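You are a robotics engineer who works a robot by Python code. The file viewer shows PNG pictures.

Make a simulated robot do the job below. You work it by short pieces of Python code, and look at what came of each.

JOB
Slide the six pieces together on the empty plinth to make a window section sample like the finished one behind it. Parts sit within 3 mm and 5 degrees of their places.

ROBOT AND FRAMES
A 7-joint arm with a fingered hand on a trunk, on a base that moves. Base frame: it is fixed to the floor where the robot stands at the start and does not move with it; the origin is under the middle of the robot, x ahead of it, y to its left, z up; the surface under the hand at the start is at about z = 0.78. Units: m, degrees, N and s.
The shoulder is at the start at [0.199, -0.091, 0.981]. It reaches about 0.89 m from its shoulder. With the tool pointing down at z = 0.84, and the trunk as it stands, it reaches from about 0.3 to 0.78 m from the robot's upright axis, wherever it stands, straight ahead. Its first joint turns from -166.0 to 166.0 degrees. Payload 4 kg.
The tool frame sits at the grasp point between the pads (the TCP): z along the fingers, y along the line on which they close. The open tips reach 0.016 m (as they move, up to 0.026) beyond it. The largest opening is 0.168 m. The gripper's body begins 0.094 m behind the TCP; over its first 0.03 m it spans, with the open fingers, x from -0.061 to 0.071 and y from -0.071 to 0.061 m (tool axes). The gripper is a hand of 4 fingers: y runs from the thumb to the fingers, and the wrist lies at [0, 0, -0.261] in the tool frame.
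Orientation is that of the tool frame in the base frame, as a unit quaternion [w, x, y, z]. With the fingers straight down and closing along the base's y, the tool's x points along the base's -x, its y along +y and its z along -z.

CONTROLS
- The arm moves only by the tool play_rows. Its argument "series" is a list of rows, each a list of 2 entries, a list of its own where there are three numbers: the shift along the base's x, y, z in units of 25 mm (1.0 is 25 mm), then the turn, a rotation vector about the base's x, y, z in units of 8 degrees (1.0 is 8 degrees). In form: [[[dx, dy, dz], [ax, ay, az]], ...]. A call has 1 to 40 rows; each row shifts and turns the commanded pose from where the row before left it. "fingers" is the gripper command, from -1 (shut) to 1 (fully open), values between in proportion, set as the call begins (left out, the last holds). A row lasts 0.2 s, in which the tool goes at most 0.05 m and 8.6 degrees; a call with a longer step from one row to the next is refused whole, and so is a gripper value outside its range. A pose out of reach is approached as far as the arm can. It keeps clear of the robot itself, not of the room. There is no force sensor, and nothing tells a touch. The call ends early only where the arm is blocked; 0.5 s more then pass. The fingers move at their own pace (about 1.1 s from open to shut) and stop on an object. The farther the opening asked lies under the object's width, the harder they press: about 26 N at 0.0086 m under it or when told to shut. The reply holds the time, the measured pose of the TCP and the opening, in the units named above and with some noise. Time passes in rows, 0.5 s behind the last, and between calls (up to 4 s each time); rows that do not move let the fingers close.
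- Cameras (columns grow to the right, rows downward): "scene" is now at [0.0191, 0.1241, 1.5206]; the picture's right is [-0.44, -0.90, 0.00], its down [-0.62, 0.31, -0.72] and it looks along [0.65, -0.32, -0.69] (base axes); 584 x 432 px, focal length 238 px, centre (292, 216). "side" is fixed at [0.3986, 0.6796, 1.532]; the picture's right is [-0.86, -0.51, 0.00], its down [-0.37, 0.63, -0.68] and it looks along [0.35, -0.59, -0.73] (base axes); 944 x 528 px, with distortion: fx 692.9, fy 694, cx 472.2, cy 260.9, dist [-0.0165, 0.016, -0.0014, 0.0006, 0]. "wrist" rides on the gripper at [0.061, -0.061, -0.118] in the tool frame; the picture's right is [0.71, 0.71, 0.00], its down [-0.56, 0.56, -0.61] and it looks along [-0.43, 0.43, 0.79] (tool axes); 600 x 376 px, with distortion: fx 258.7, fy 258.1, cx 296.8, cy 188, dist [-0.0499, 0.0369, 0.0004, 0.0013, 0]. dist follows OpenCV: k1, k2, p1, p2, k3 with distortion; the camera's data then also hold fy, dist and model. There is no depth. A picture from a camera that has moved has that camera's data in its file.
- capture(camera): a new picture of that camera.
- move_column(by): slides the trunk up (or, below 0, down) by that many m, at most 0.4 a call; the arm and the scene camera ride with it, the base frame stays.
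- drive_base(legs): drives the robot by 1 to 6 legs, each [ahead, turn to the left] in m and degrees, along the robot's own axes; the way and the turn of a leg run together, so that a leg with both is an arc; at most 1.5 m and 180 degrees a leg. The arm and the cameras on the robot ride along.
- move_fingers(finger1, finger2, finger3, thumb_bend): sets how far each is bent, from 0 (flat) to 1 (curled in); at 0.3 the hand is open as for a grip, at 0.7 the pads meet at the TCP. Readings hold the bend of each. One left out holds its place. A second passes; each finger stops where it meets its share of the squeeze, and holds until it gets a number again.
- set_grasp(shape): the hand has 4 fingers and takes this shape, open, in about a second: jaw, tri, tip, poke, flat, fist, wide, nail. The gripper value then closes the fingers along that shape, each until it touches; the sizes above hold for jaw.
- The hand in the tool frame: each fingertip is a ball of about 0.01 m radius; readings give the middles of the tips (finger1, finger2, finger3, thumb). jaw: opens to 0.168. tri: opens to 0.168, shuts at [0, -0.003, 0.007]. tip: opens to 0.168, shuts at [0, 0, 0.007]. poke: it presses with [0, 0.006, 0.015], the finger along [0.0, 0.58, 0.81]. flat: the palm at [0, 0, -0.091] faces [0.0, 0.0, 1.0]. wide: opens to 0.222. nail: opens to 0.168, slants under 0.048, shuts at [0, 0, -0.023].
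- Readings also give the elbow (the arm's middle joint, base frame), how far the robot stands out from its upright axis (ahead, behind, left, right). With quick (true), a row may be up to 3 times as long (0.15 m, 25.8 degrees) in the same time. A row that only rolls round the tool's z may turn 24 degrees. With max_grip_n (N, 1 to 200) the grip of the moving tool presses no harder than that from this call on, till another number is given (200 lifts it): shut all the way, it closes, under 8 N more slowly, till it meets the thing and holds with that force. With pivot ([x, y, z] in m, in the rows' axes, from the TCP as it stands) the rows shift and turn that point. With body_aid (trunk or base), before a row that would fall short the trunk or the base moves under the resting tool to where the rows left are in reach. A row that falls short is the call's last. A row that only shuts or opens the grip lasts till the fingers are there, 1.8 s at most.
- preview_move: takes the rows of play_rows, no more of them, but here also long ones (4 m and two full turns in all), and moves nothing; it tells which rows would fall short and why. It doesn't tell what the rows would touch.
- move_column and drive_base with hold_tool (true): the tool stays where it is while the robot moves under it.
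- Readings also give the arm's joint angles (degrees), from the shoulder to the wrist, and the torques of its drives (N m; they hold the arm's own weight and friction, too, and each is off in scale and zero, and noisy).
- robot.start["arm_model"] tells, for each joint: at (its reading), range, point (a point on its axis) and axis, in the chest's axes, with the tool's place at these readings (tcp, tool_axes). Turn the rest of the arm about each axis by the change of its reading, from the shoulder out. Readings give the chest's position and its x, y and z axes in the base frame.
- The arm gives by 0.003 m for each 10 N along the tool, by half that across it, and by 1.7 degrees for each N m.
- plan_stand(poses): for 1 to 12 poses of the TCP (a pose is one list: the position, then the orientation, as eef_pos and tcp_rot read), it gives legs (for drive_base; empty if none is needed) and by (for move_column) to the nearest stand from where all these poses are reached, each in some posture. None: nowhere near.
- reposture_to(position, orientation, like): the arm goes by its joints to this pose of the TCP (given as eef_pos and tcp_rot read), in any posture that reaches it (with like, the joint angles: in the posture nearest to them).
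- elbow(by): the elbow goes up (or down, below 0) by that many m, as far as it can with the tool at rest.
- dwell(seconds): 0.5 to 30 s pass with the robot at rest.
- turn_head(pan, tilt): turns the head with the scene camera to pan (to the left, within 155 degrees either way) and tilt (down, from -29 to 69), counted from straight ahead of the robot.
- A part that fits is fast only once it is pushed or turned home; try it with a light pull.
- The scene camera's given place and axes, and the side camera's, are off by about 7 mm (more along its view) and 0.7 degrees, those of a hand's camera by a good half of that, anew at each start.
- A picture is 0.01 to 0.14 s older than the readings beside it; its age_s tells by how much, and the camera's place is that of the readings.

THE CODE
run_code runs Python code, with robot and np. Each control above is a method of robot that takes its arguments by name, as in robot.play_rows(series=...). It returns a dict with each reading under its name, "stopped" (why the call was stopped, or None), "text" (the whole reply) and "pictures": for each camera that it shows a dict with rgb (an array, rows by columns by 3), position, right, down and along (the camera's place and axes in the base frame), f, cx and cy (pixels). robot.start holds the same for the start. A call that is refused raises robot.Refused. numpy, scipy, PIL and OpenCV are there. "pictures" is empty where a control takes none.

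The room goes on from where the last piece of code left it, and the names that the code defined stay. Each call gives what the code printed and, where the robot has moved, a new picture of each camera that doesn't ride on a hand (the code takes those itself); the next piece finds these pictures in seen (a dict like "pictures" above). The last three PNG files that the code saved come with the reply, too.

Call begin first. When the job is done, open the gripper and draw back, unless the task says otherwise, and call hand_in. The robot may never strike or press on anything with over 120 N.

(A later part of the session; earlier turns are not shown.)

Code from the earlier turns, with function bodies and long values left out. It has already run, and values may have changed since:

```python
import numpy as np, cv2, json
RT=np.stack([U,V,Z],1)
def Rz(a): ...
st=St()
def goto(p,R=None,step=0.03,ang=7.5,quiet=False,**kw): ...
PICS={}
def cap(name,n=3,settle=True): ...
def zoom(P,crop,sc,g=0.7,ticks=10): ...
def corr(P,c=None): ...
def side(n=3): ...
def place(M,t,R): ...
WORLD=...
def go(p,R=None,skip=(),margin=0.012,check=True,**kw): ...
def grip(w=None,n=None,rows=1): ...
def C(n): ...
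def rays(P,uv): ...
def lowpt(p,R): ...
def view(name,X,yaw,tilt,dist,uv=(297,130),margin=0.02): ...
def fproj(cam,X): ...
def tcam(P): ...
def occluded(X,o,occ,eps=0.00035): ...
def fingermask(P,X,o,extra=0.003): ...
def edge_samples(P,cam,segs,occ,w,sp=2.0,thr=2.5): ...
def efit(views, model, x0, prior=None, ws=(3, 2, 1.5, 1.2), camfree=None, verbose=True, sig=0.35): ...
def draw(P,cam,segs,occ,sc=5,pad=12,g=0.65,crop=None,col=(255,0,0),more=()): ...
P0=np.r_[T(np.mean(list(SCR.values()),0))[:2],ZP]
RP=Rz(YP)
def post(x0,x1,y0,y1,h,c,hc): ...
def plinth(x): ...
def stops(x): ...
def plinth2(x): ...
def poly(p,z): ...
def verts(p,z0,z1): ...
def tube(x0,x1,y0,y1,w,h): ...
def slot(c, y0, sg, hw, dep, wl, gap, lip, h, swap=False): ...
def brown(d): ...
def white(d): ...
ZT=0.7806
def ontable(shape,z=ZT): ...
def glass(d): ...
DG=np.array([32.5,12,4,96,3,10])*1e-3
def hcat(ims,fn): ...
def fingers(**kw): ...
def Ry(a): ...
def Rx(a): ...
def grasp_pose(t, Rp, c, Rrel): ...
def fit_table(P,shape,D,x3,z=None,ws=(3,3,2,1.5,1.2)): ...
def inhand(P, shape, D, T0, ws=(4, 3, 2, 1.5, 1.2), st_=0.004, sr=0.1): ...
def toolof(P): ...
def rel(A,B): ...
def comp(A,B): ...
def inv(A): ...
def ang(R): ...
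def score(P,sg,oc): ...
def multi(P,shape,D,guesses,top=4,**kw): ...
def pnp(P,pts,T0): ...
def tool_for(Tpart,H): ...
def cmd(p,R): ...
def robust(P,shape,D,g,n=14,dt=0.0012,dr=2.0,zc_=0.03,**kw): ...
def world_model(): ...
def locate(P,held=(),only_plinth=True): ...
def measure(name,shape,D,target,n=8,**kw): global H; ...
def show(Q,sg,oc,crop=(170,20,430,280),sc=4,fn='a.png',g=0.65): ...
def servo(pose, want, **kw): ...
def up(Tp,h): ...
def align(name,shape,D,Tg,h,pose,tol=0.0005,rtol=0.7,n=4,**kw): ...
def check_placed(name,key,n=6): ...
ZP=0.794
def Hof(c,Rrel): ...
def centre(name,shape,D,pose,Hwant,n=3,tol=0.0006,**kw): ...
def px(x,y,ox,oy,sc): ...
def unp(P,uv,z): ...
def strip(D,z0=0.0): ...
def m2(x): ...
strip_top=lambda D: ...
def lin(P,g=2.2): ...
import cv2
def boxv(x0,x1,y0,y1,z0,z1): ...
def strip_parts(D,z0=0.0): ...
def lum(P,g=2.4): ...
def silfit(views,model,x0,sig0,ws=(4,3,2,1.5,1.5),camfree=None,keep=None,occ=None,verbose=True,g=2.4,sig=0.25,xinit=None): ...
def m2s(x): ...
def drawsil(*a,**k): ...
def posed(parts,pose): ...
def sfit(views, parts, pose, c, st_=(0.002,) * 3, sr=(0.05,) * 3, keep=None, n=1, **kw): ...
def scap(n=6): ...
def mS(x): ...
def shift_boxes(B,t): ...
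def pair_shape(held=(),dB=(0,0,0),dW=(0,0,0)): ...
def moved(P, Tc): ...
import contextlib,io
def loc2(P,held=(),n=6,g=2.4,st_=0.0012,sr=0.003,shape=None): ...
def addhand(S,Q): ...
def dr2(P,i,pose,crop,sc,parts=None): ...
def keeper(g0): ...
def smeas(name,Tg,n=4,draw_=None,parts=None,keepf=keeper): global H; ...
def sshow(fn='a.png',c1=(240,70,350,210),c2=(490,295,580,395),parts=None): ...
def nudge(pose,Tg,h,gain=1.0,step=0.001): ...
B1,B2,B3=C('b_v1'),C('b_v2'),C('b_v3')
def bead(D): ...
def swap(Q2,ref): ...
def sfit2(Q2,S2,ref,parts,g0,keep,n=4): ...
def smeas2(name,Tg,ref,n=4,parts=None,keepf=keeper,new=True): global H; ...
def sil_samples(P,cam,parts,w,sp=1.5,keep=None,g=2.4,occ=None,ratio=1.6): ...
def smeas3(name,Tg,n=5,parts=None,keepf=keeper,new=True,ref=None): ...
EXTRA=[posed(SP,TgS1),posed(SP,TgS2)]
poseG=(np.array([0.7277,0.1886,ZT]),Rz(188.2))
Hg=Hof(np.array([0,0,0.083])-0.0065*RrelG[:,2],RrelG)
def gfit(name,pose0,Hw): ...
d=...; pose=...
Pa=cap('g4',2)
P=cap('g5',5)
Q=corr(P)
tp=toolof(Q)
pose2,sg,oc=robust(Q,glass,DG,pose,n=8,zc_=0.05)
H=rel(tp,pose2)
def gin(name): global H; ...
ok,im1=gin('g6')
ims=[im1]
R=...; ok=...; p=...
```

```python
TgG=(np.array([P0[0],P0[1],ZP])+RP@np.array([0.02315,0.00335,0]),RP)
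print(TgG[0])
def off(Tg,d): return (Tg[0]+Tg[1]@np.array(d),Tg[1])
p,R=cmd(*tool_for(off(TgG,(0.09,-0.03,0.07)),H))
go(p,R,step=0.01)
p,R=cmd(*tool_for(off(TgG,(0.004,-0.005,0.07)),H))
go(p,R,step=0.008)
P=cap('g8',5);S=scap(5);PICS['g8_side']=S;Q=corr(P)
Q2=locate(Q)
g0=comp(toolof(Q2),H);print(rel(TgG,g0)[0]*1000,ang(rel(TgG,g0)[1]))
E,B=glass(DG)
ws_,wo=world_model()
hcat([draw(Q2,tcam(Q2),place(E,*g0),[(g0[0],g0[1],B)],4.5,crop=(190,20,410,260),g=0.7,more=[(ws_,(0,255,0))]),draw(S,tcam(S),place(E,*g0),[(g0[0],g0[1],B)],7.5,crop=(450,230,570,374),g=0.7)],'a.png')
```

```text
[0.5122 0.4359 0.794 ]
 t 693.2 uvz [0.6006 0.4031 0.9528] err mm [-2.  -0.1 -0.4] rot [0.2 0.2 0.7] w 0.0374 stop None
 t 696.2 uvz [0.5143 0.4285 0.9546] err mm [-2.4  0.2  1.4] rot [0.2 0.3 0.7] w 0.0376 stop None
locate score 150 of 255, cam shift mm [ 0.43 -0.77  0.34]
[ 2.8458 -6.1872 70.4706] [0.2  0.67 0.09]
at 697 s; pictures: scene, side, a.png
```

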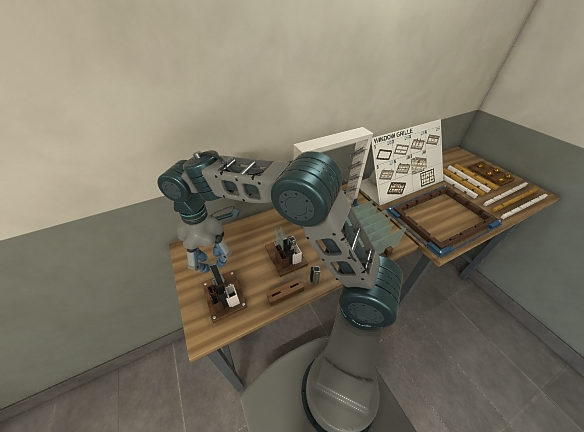

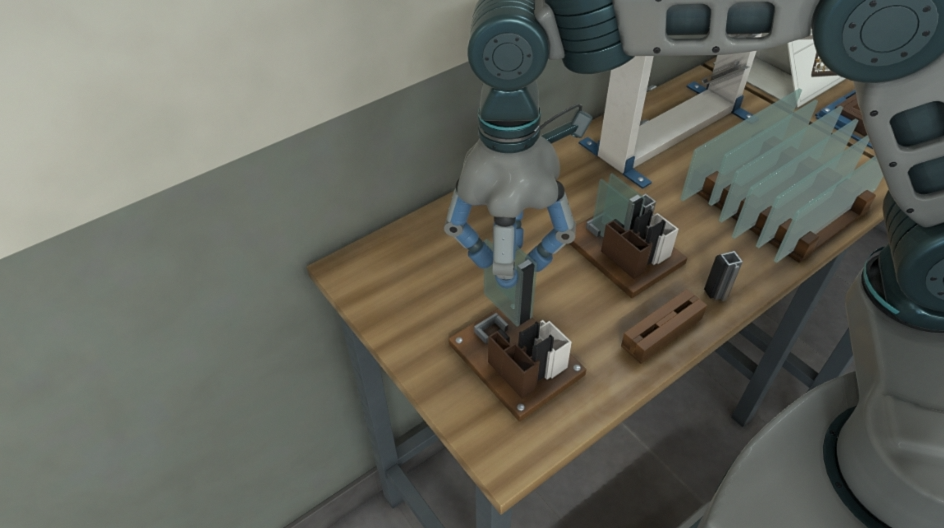

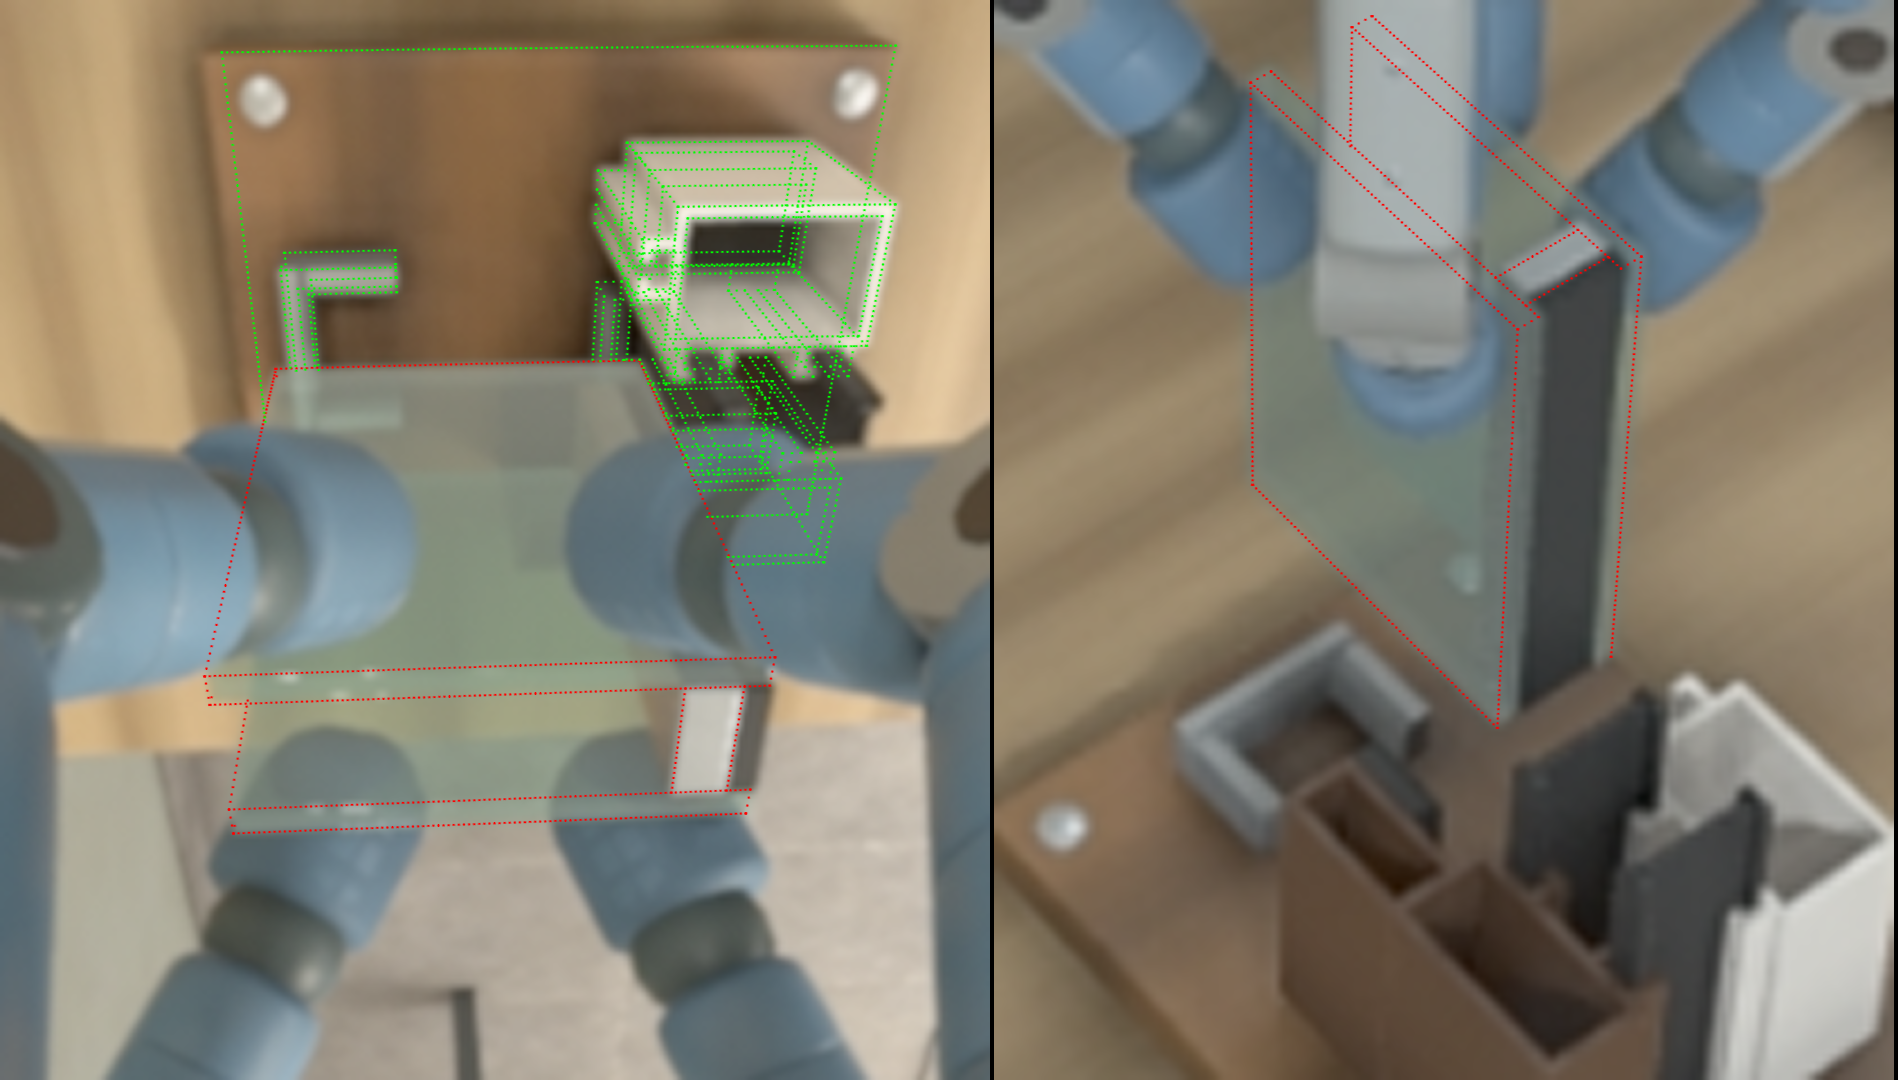

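```python
def gmeas(name,Tg,new=True):
    global H
    if new: P=cap(name,5);PICS[name+'_side']=scap(5)
    P=PICS[name];S=PICS[name+'_side'];Q=corr(P)
    g0=comp(toolof(Q),H);E,B=glass(DG)
    gl=posed([boxv(-DG[0],DG[0],-DG[1],DG[1],0,DG[3])],g0)
    Q2=locate(Q,held=[(g0[0],g0[1],B)])
    S2=loc2(addhand(S,Q2),EXTRA+gl,n=4)
    tp=toolof(Q2);g0=comp(tp,H)
    e0=rel(Tg,g0);print('  predicted',np.round(e0[0]*1000,2),ang(e0[1]))
    occ_shape=lambda D:(glass(D)[0],glass(D)[1])
    with contextlib.redirect_stdout(io.StringIO()):
        po,sg,oc=inhand([Q2,S2],glass,DG,g0,ws=(2,1.5,1.2,1.2),st_=0.001,sr=0.01)
    e=rel(Tg,po);print('H',np.round(rel(tp,po)[0]*1000,1),'| part - target',np.round(e[0]*1000,2),ang(e[1]))
    gmeas.last=(Q2,S2,po,sg,oc);return po
def gshow(fn='a.png'):
    Q2,S2,po,sg,oc=gmeas.last;ws_,wo=world_model()
    hcat([draw(Q2,tcam(Q2),sg,oc+wo,6,crop=(215,60,385,230),g=0.7,more=[(ws_,(0,255,0))]),draw(S2,tcam(S2),sg,oc+wo,8.5,crop=(460,255,560,375),g=0.7,more=[(ws_,(0,255,0))])],fn)
servo(g0,off(TgG,(0.001,-0.003,0.022)),step=0.005)
pose=gmeas('g9',TgG);gshow()
```

```text
locate score 107 of 203, cam shift mm [-0.41  0.3   0.3 ]
Traceback (most recent call last):
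  File "code148", line 8, in gmeas
    S2=loc2(addhand(S,Q2),EXTRA+gl,n=4)
  File "code121", line 29, in loc2
    po,sg,oc=inhand(Lp,sh,np.zeros(0),T0,ws=(2,1.5,1.2,1.2),st_=st_*2,sr=sr)
             ~~~~~~^^^^^^^^^^^^^^^^^^^^^^^^^^^^^^^^^^^^^^^^^^^^^^^^^^^^^^^^^
  File "code71", line 4, in inhand
    E,B=shape(D);t0,R0=T0
        ~~~~~^^^
  File "code121", line 12, in f
    B.append((lo[0],hi[0],lo[1],hi[1],lo[2],hi[2]))
              ~~^^^
IndexError: invalid index to scalar variable.
at 700 s; pictures: scene, side
```

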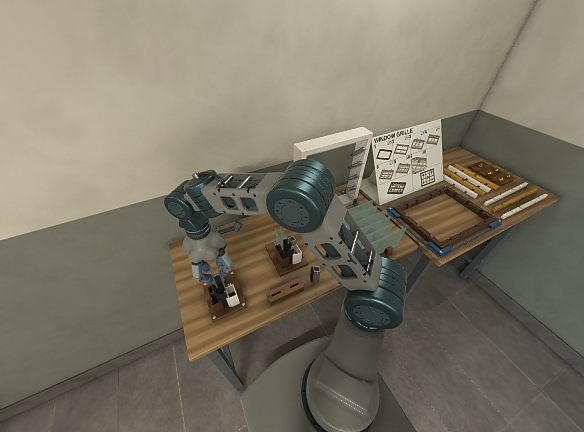

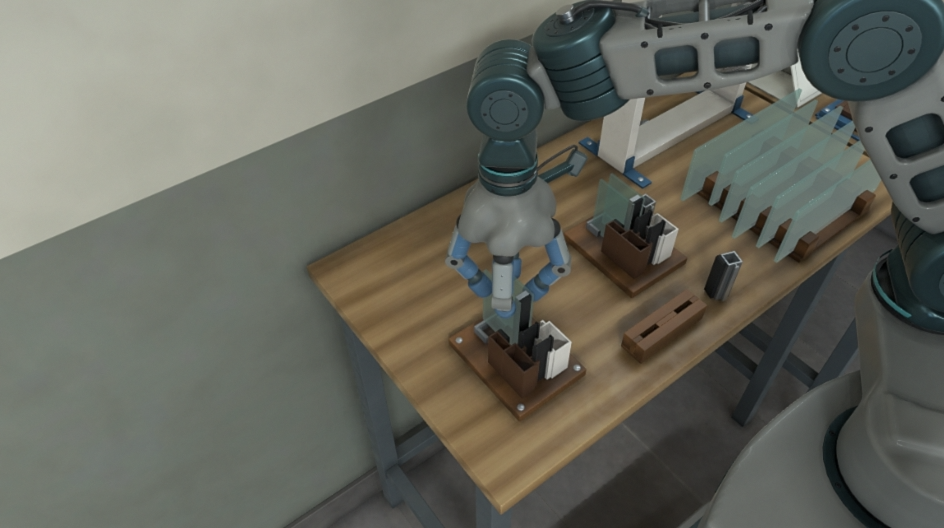

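```python
def gmeas(name,Tg,new=True):
    if new: P=cap(name,5);PICS[name+'_side']=scap(5)
    P=PICS[name];S=PICS[name+'_side'];Q=corr(P)
    g0=comp(toolof(Q),H);E,B=glass(DG)
    gl=posed([boxv(-DG[0],DG[0],-DG[1],DG[1],0,DG[3])],g0)
    Q2=locate(Q,held=[(g0[0],g0[1],B)])
    S2=loc2(addhand(S,Q2),EXTRA+[gl],n=4)
    tp=toolof(Q2);g0=comp(tp,H)
    e0=rel(Tg,g0);print('  predicted',np.round(e0[0]*1000,2),ang(e0[1]))
    with contextlib.redirect_stdout(io.StringIO()):
        po,sg,oc=inhand([Q2,S2],glass,DG,g0,ws=(2,1.5,1.2,1.2),st_=0.001,sr=0.01)
    e=rel(Tg,po);print('H',np.round(rel(tp,po)[0]*1000,1),'| part - target',np.round(e[0]*1000,2),ang(e[1]))
    gmeas.last=(Q2,S2,po,sg,oc);return po
pose=gmeas('g9',TgG,new=False);gshow()
```

```text
locate score 107 of 204, cam shift mm [-0.5   0.2   0.24]
loc2 score 95.59595212762319 shift [-1.61  1.03  1.85] [ 0.03 -0.    0.01]
  predicted [ 1.38 -4.38 21.62] [-0.19 -0.36  0.08]
H [-3.1 -2.1 89.4] | part - target [ 0.54 -4.24 21.97] [-0.03  0.27  0.32]
at 700 s; pictures: a.png
```

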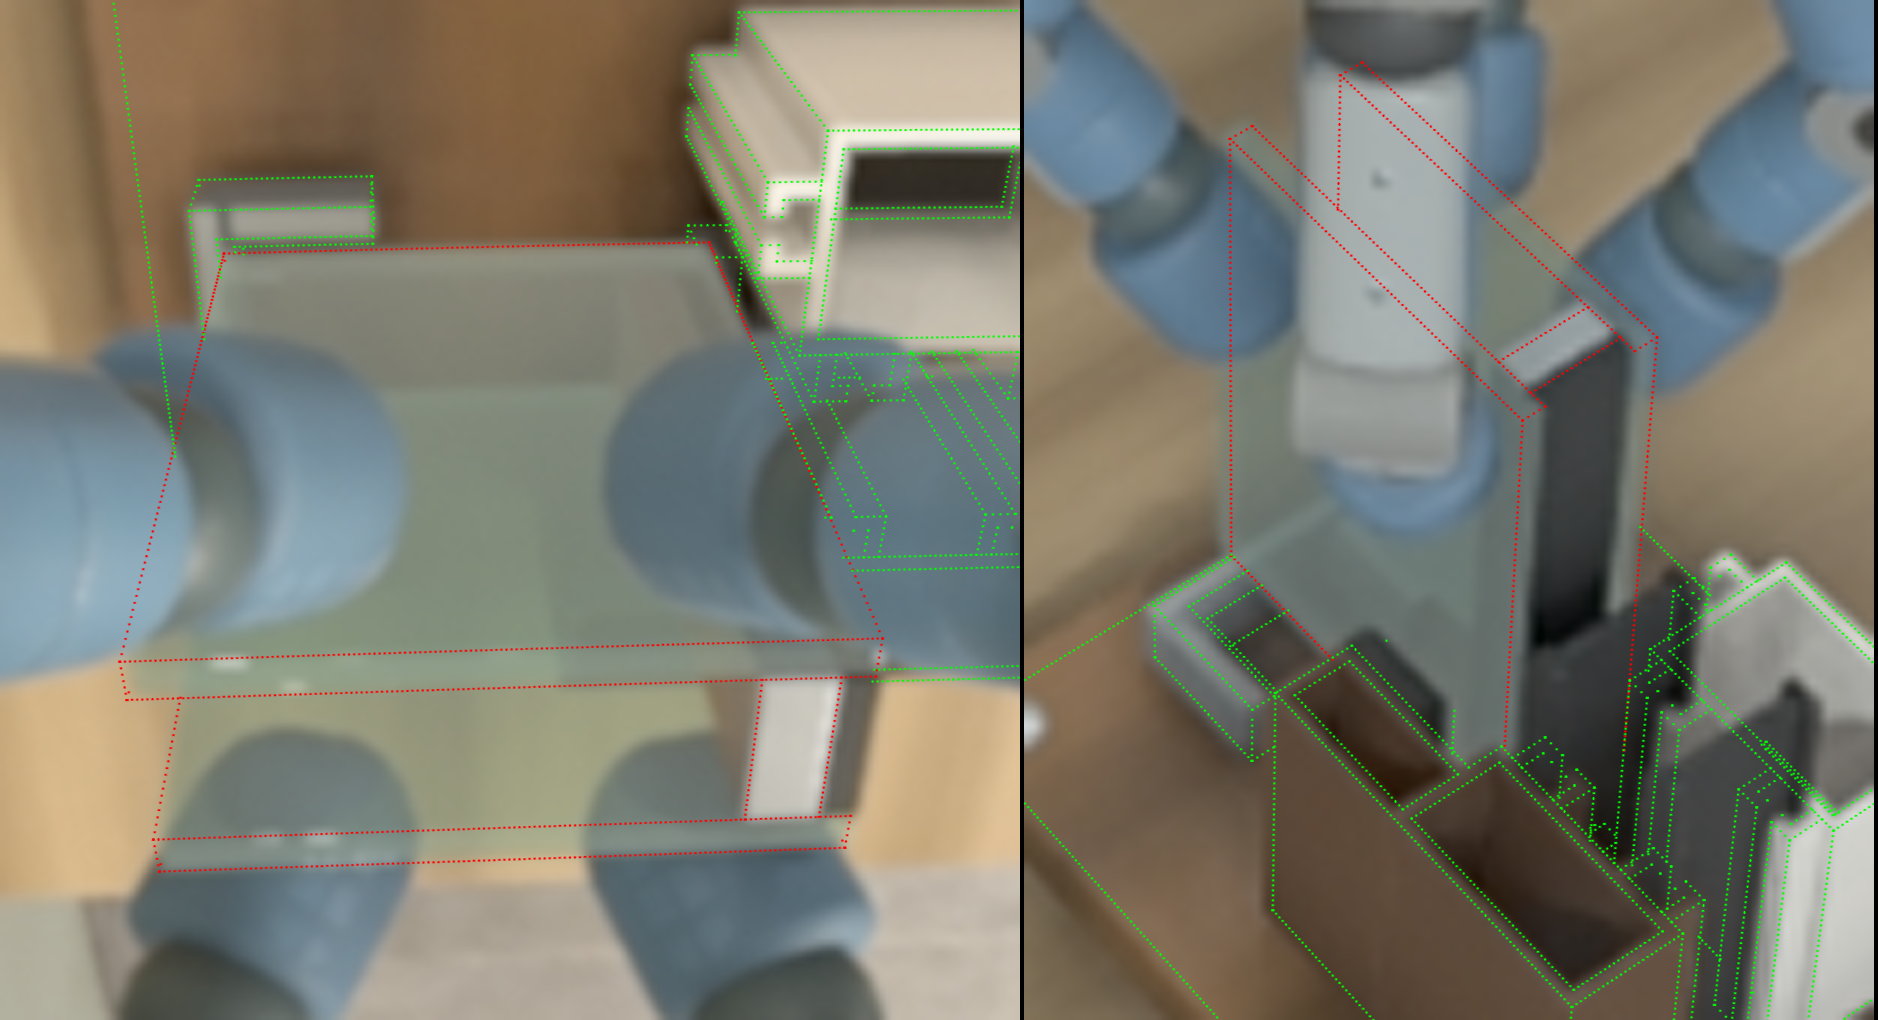

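```python
goto(st.p+RT@np.array([-0.0009,0.0040,-0.002]),st.R,step=0.002,quiet=True)
goto(st.p+RT@np.array([0,0,-0.004]),st.R,step=0.002,quiet=True)
pose=gmeas('g10',TgG);gshow()
```

```text
locate score 121 of 228, cam shift mm [ 1.36 -0.03  0.51]
loc2 score 96.70202698570293 shift [-1.91  1.35  2.44] [ 0.04 -0.01 -0.01]
  predicted [-0.07  0.61 15.3 ] [-0.19 -0.25  0.13]
H [-3.2 -2.1 89.6] | part - target [-0.86  0.79 15.41] [-0.09  0.3   0.16]
at 703 s; pictures: scene, side, a.png
```

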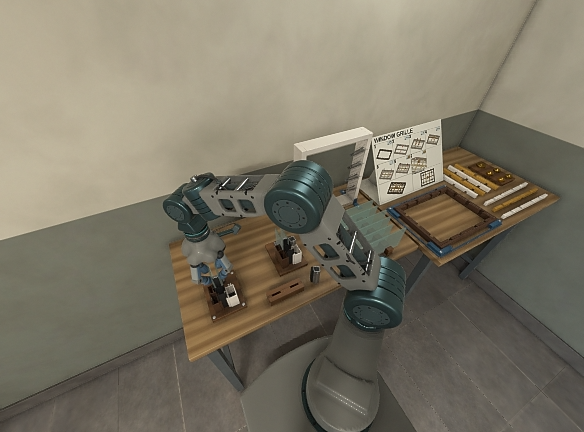

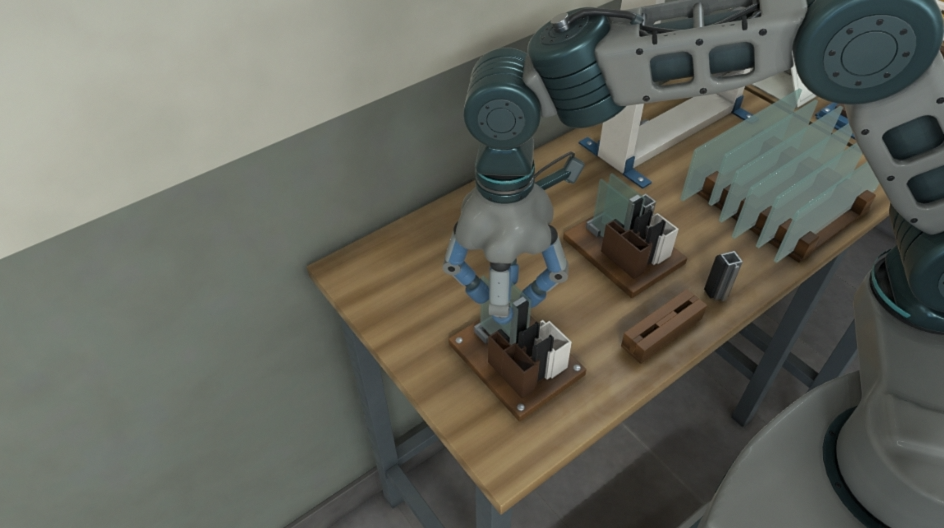

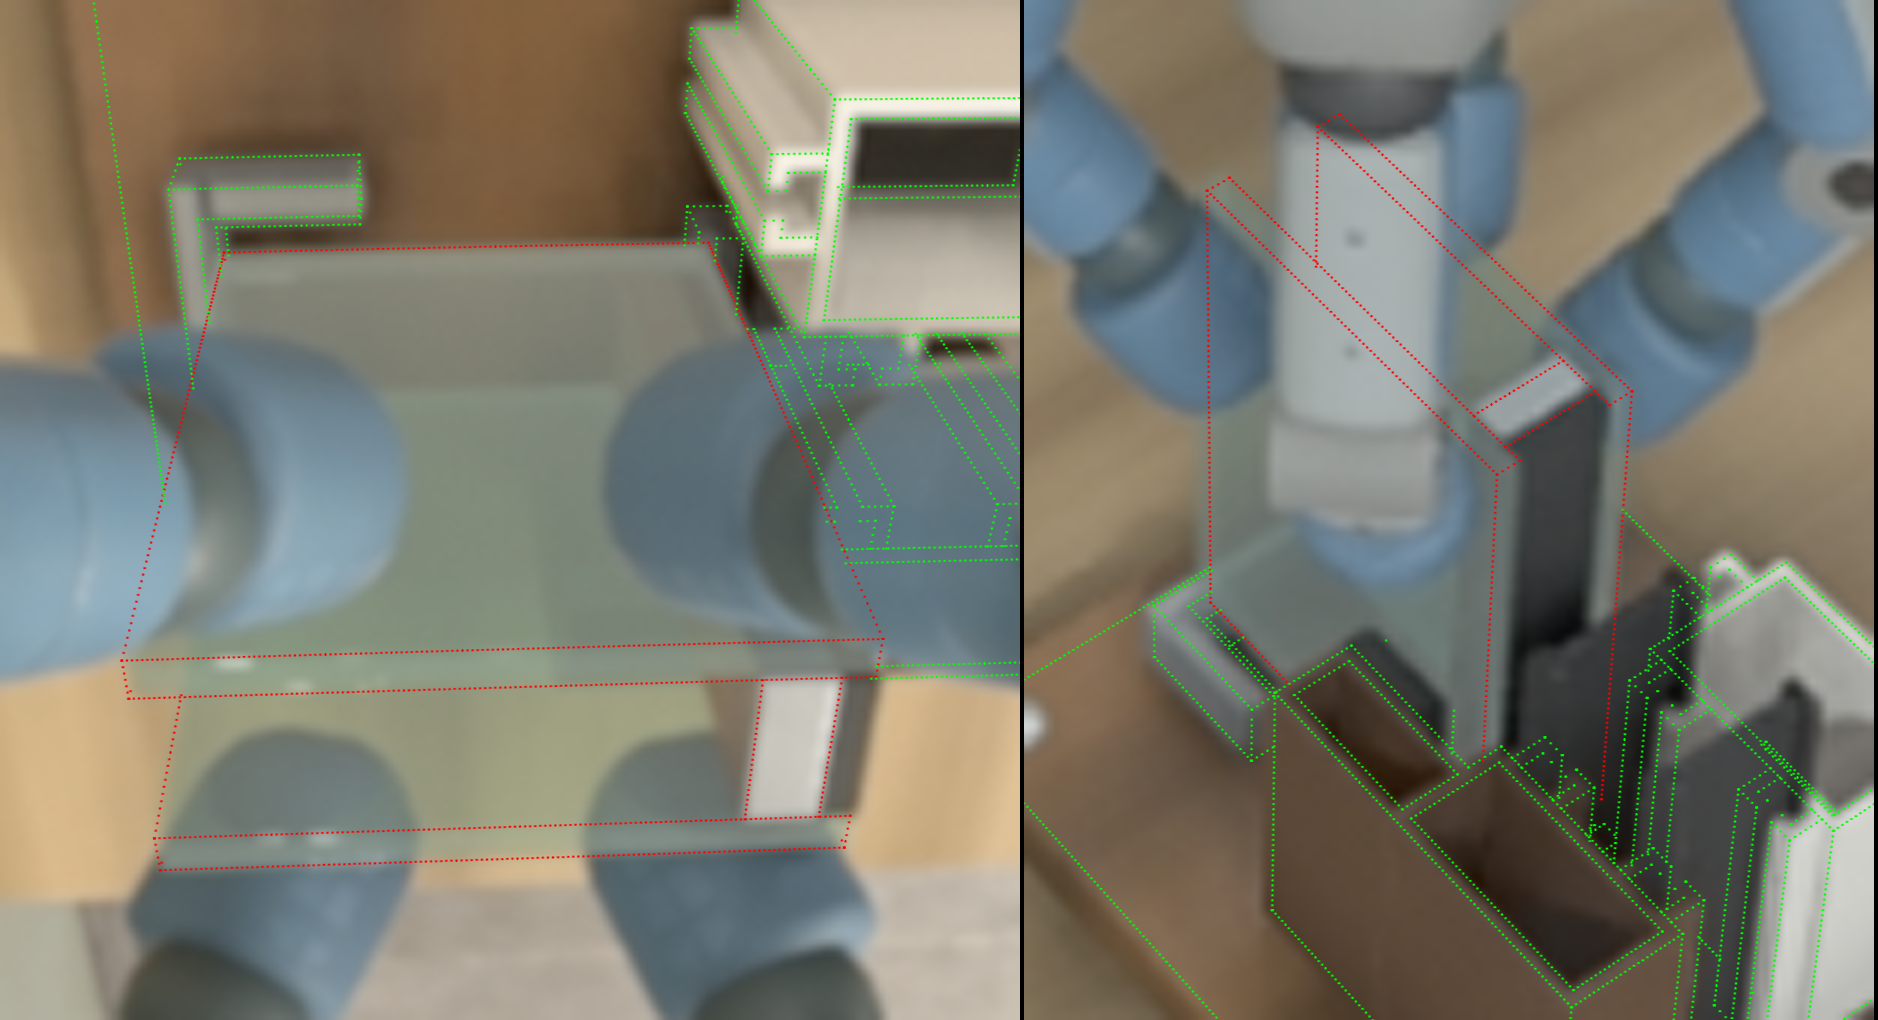

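```python
goto(st.p+RT@np.array([0.0004,-0.0007,-0.001]),st.R,step=0.001,quiet=True)
goto(st.p+np.array([0,0,-0.007]),st.R,step=0.0015)
pose=gmeas('g11',TgG);gshow('a.png')
e=rel(TgG,pose)
if e[0][2]<0.0095:
    goto(st.p+np.array([0,0,-e[0][2]-0.0005]),st.R,step=0.0015)
    pose=gmeas('g12',TgG);gshow('b.png')
```

```text
t 705.1 uvz [0.5114 0.4359 0.8908] err mm [-1.9  0.7  0.1] rot [-0.   0.2  0.8] w 0.0373 stop None
locate score 97 of 221, cam shift mm [ 0.38 -0.19  0.52]
loc2 score 96.04879333909929 shift [-2.08  1.56  2.83] [ 0.05 -0.01  0.  ]
  predicted [ 0.69 -0.31  7.78] [-0.14 -0.33  0.08]
H [-3.1 -2.4 89. ] | part - target [ 0.1  -0.41  8.52] [0.14 0.21 0.46]
 t 707.7 uvz [0.5109 0.4357 0.8829] err mm [-2.4  0.5  1.2] rot [-0.   0.2  0.8] w 0.0373 stop None
locate score 112 of 209, cam shift mm [ 1.16 -0.51  0.46]
loc2 score 94.82407215639702 shift [-1.76  1.19  2.17] [ 0.05 -0.01 -0.02]
  predicted [ 0.58 -0.62 -0.69] [-0.22 -0.24  0.08]
H [-3.1 -2.2 89.4] | part - target [-0.17 -0.64 -0.34] [-0.13  0.34  0.17]
at 708 s; pictures: scene, side, a.png, b.png
```

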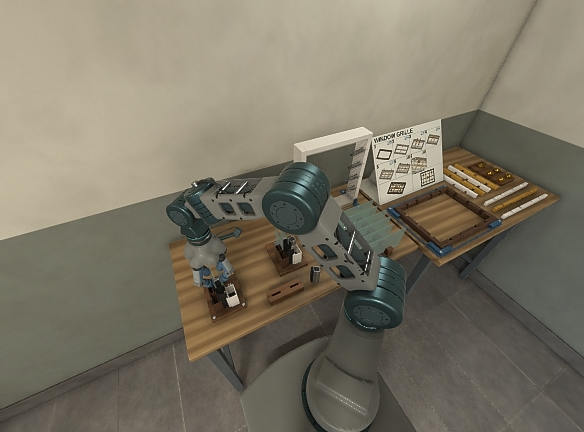

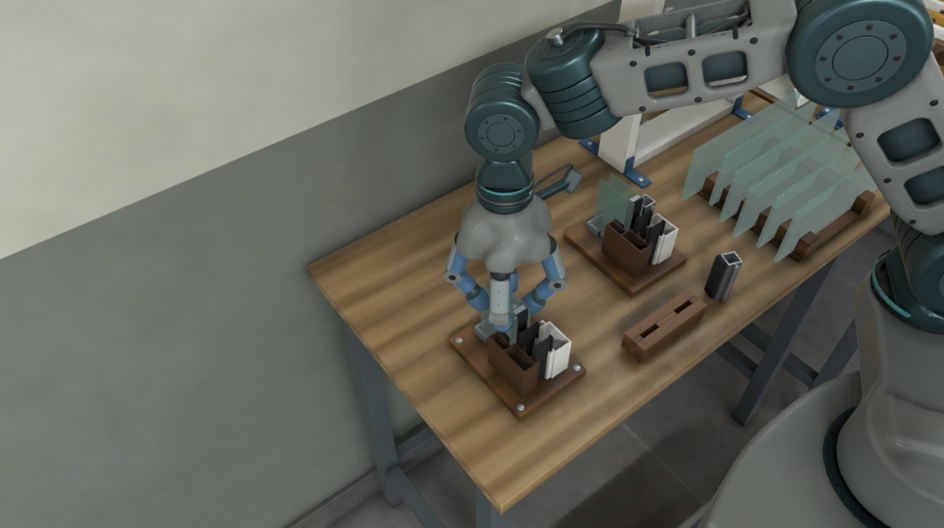

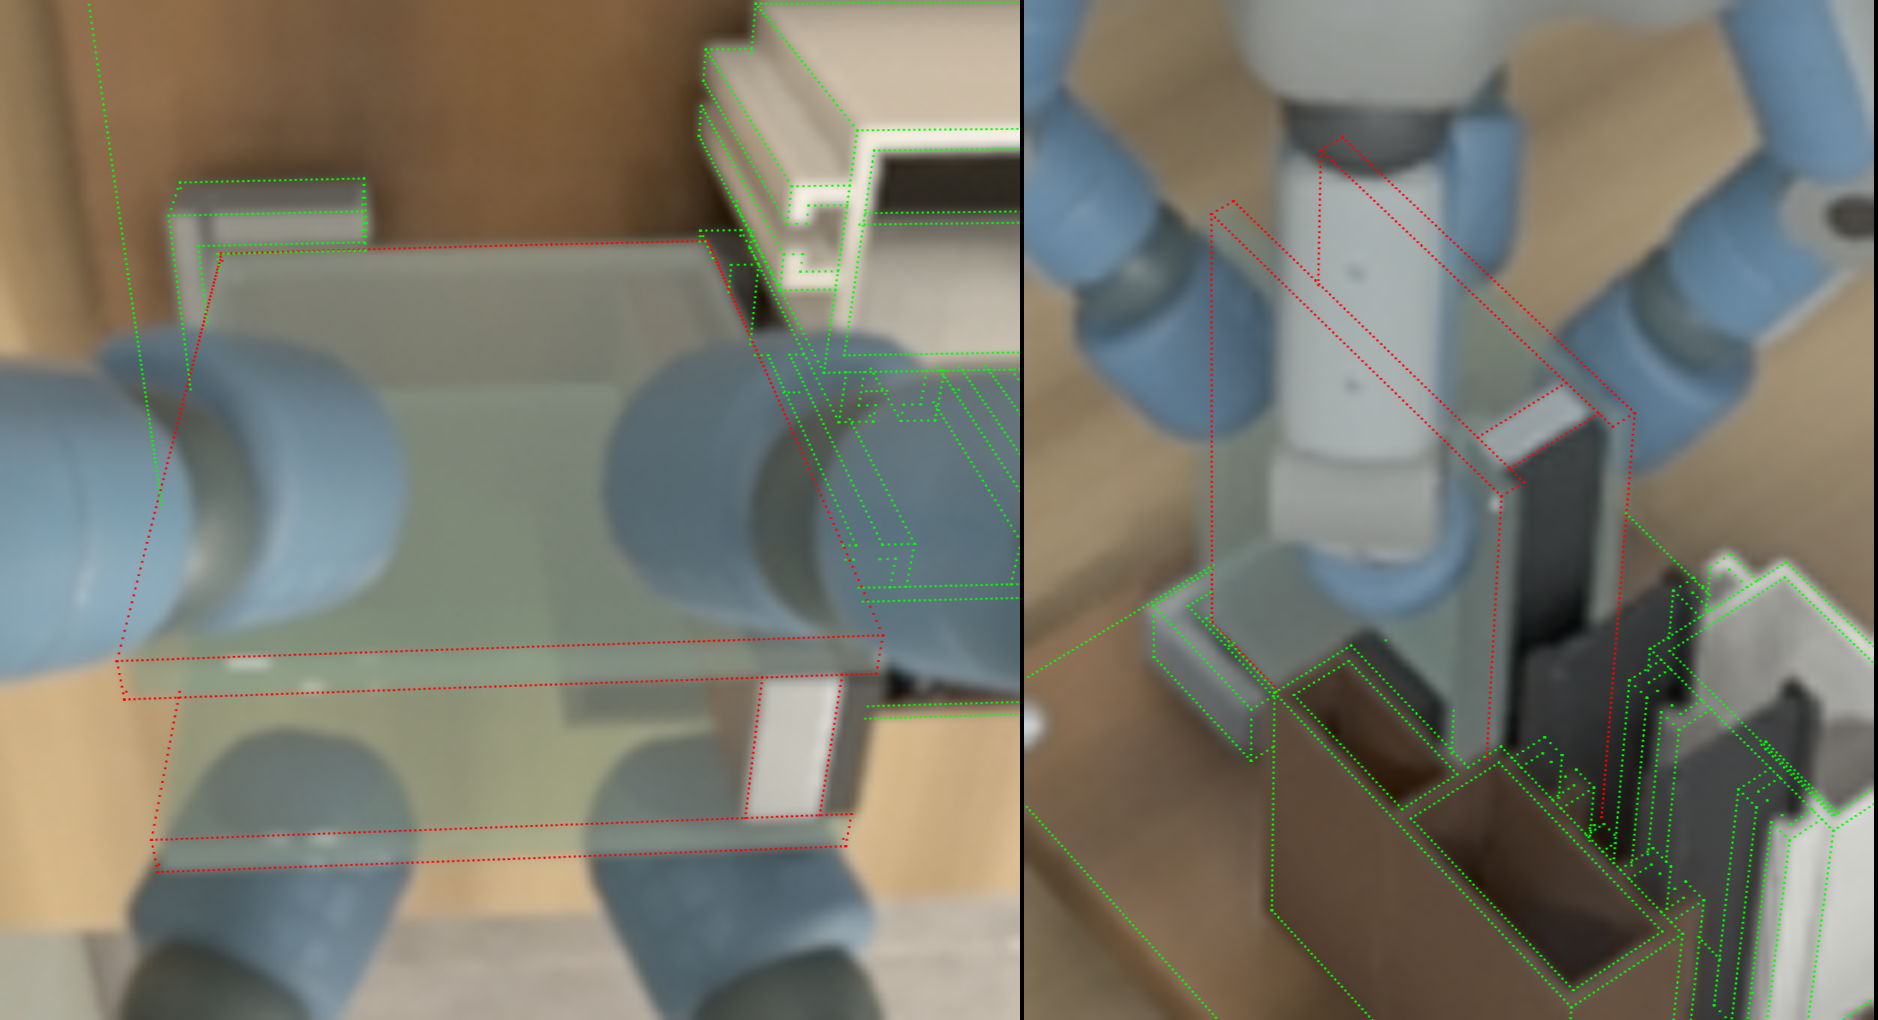

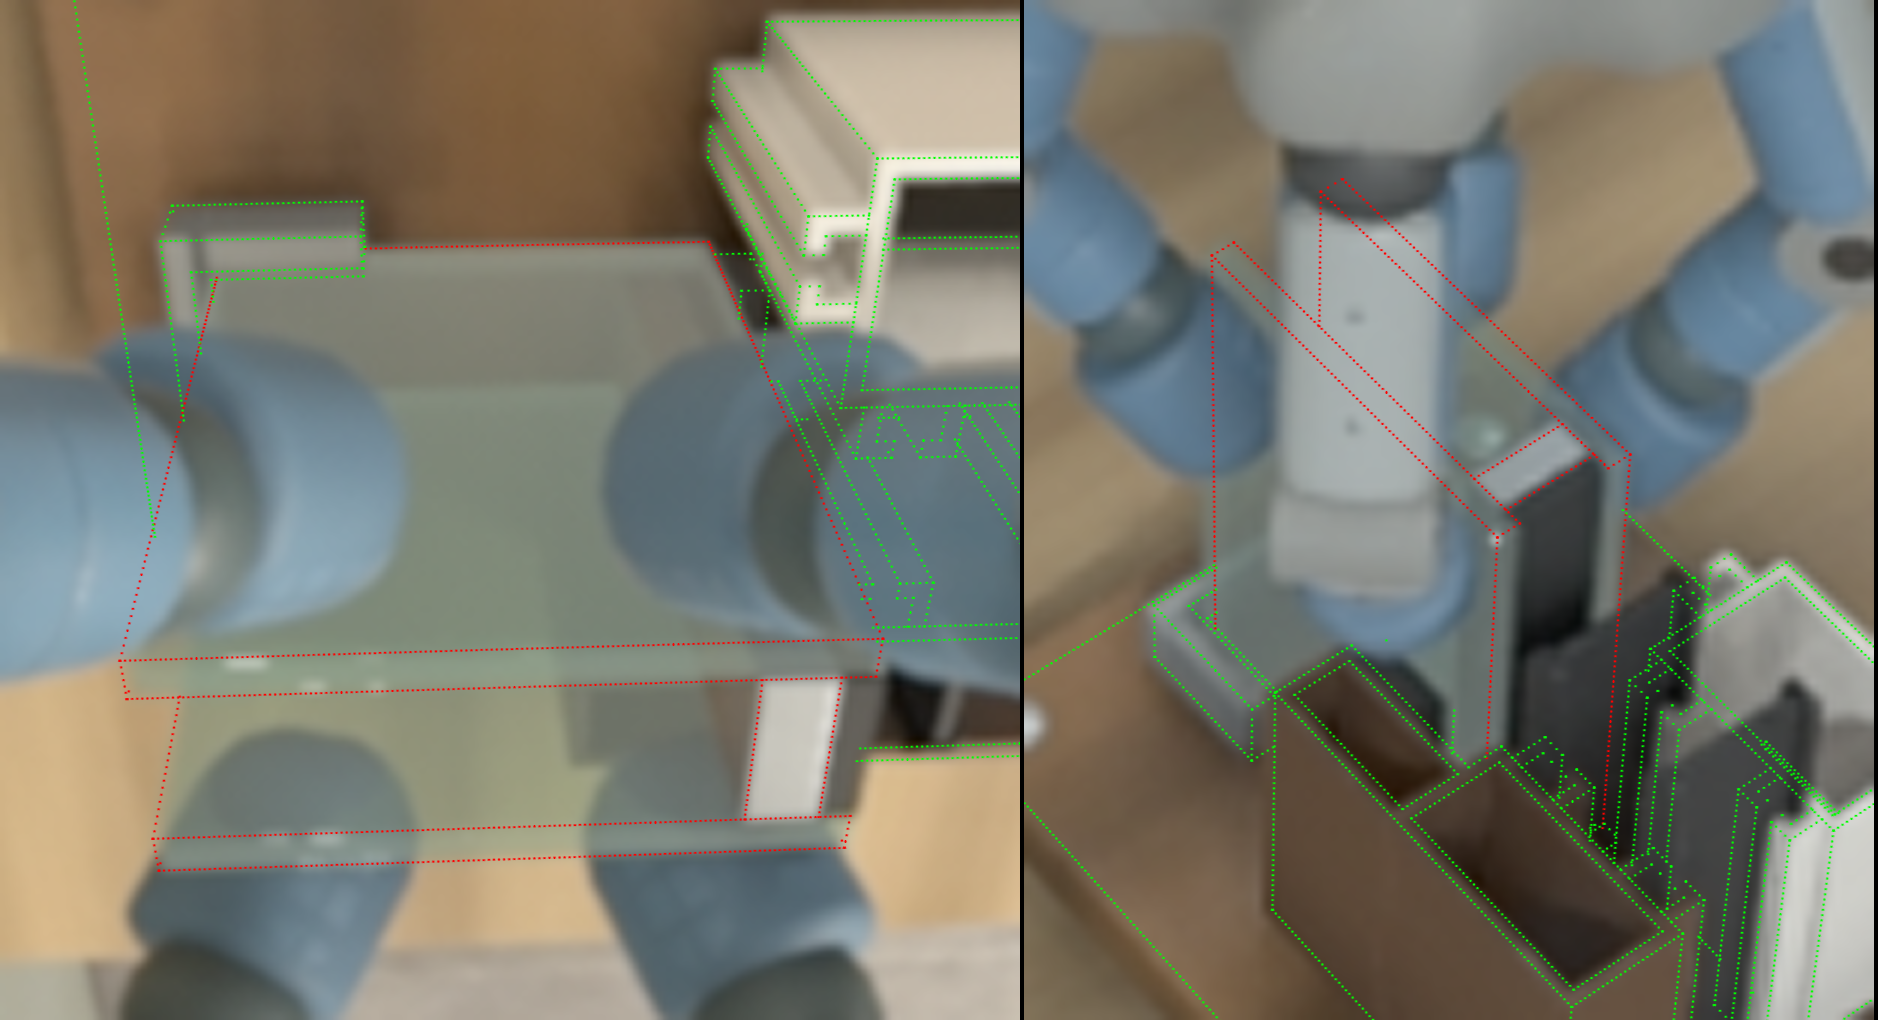

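```python
grip(0.064,15,rows=3)
print(st.r['fingertips'])
goto(st.p+np.array([0,0,0.04]),st.R,step=0.006)
WORLD['glassP']=(TgG[0][0],TgG[0][1],0.033,0.0125,0,0.891)
P=cap('g13',5);S=scap(5);Q=corr(P);E,B=glass(DG)
GL=posed([boxv(-DG[0],DG[0],-DG[1],DG[1],0,DG[3])],TgG)
Q2=locate(Q,held=[(TgG[0],TgG[1],B)]);S2=loc2(addhand(S,Q2),EXTRA+[GL],n=4)
po,sg,oc=inhand([Q2,S2],glass,DG,TgG,ws=(2,1.5,1.2,1.2),st_=0.0015,sr=0.02)
e=rel(TgG,po);print(np.round(e[0]*1000,2),ang(e[1]))
gmeas.last=(Q2,S2,po,sg,oc);gshow()
```

```text
grip 0.0648 [0.54, 0.54, 0.55, 0.55] [0.0001, 0.0413, 0.0062] [0.0002, -0.0409, 0.0073]
[[0.0426, -0.0005, 0.0065], [0.0001, 0.0413, 0.0062], [-0.0404, -0.0003, 0.0057], [0.0002, -0.0409, 0.0073]]
 t 711.8 uvz [0.5113 0.4353 0.9222] err mm [-2.   0.2  0.5] rot [ 0.1 -0.   0.8] w 0.0648 stop None
locate score 97 of 201, cam shift mm [-0.24  0.2   0.89]
loc2 score 98.0413952963359 shift [-1.68  1.12  2.02] [ 0.04  0.   -0.  ]
efit n [221, 75] med|r| px 0.16
[-0.4  -0.53 -0.7 ] [-0.35  0.97  0.28]
at 712 s; pictures: scene, side, a.png
```

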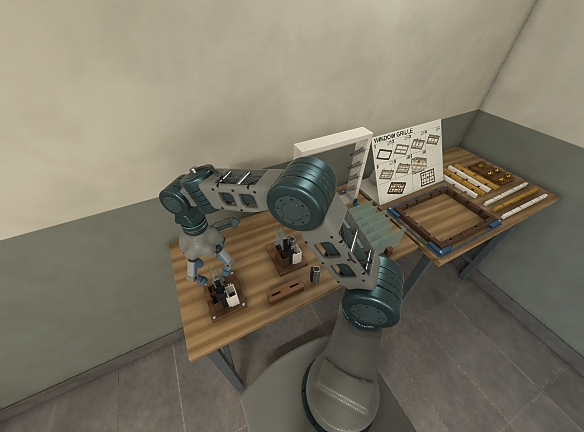

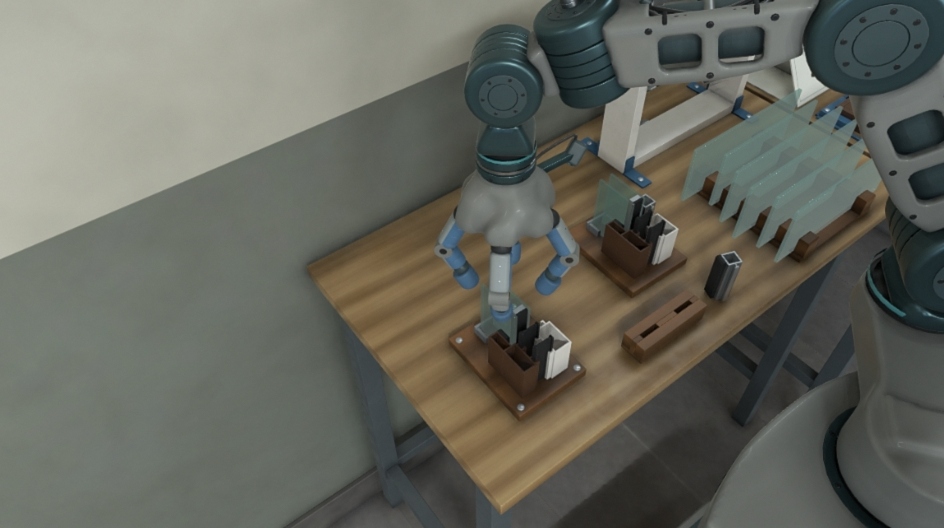

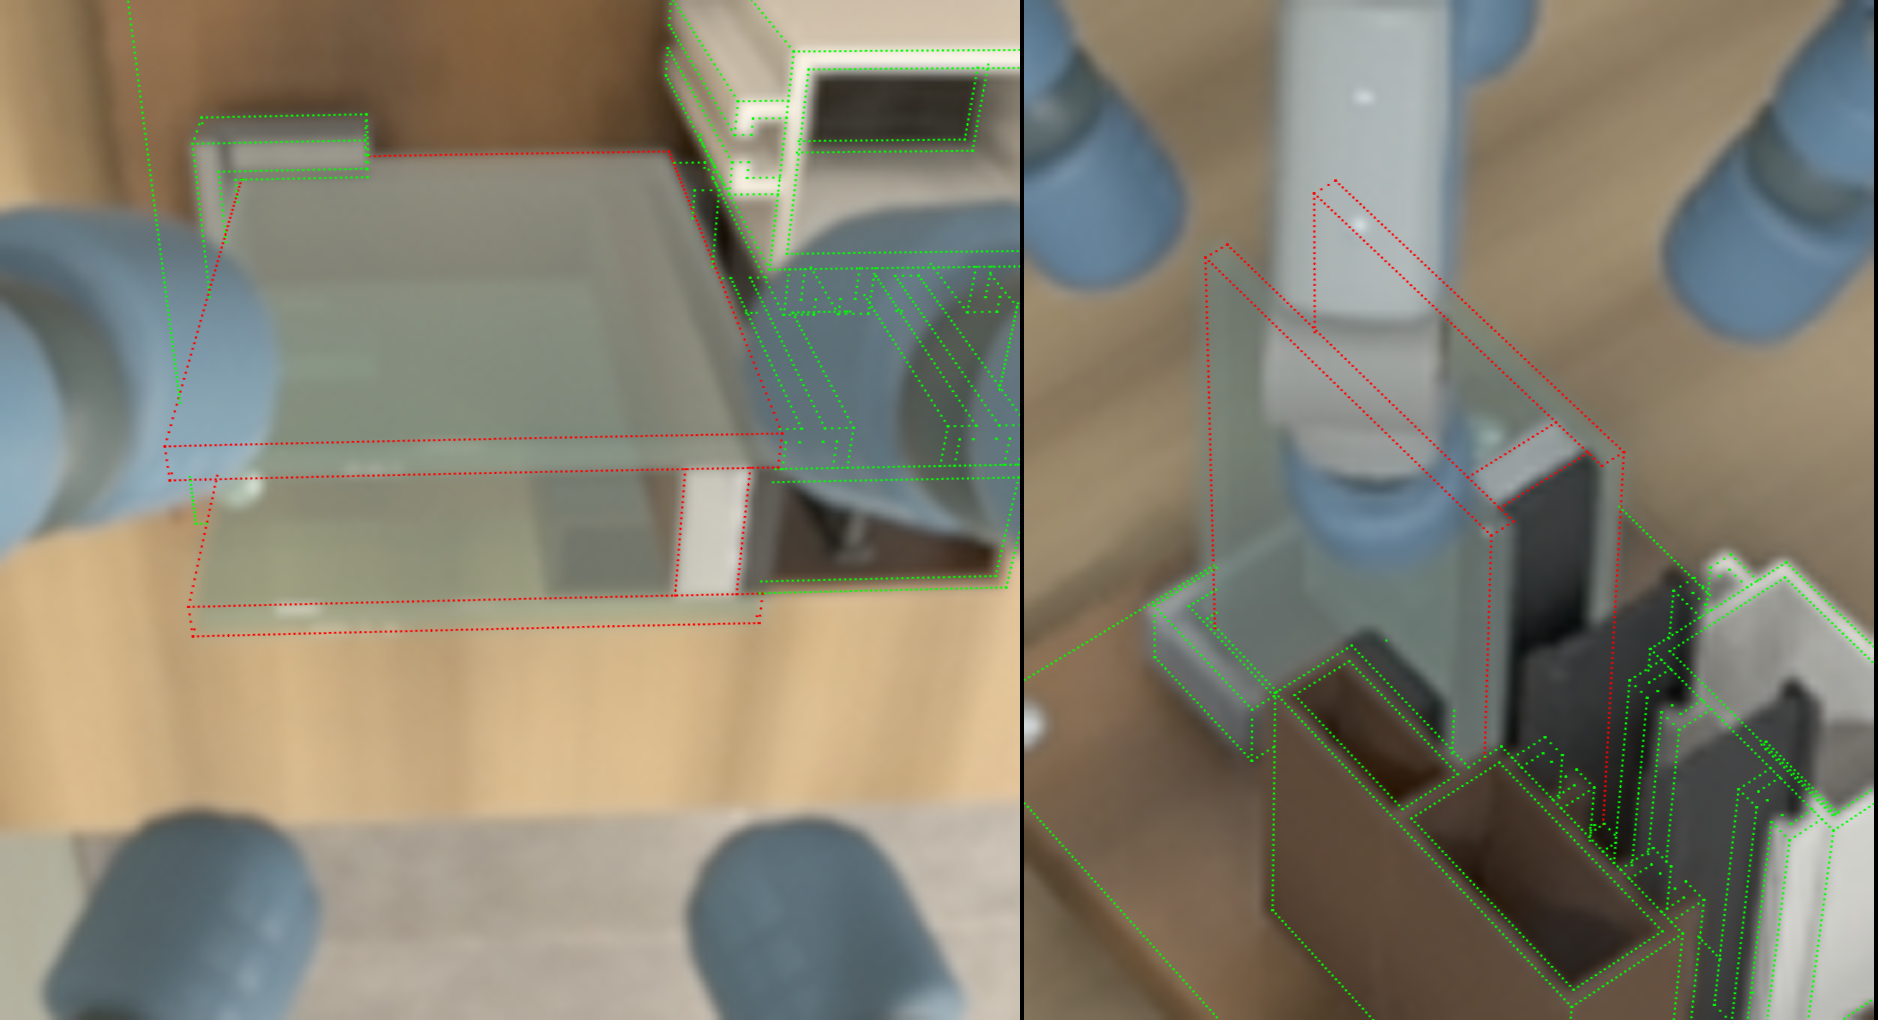

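```python
S=side()
def mark(P,pts,crop,sc,g=0.7):
    im=zoom(P,crop,sc,g=g).copy();cam=tcam(P)
    for X,c in pts:
        q=(fproj(cam,np.array([X]))[0]+0.5-np.array(crop[:2]))*sc
        cv2.circle(im,(int(q[0]),int(q[1])),5,c,-1)
    return im
pts=[((0.38,0.045,0.893),(255,0,0)),((0.38,0.045,ZT),(255,0,255)),((0.57,0.045,0.893),(0,0,255)),((0.371,0.045,0.845),(0,255,0))]
hcat([mark(S,pts,(660,80,940,320),3.6),mark(B3,pts,(0,0,400,300),2.4)],'a.png')
```

```text
at 712 s; pictures: a.png
```

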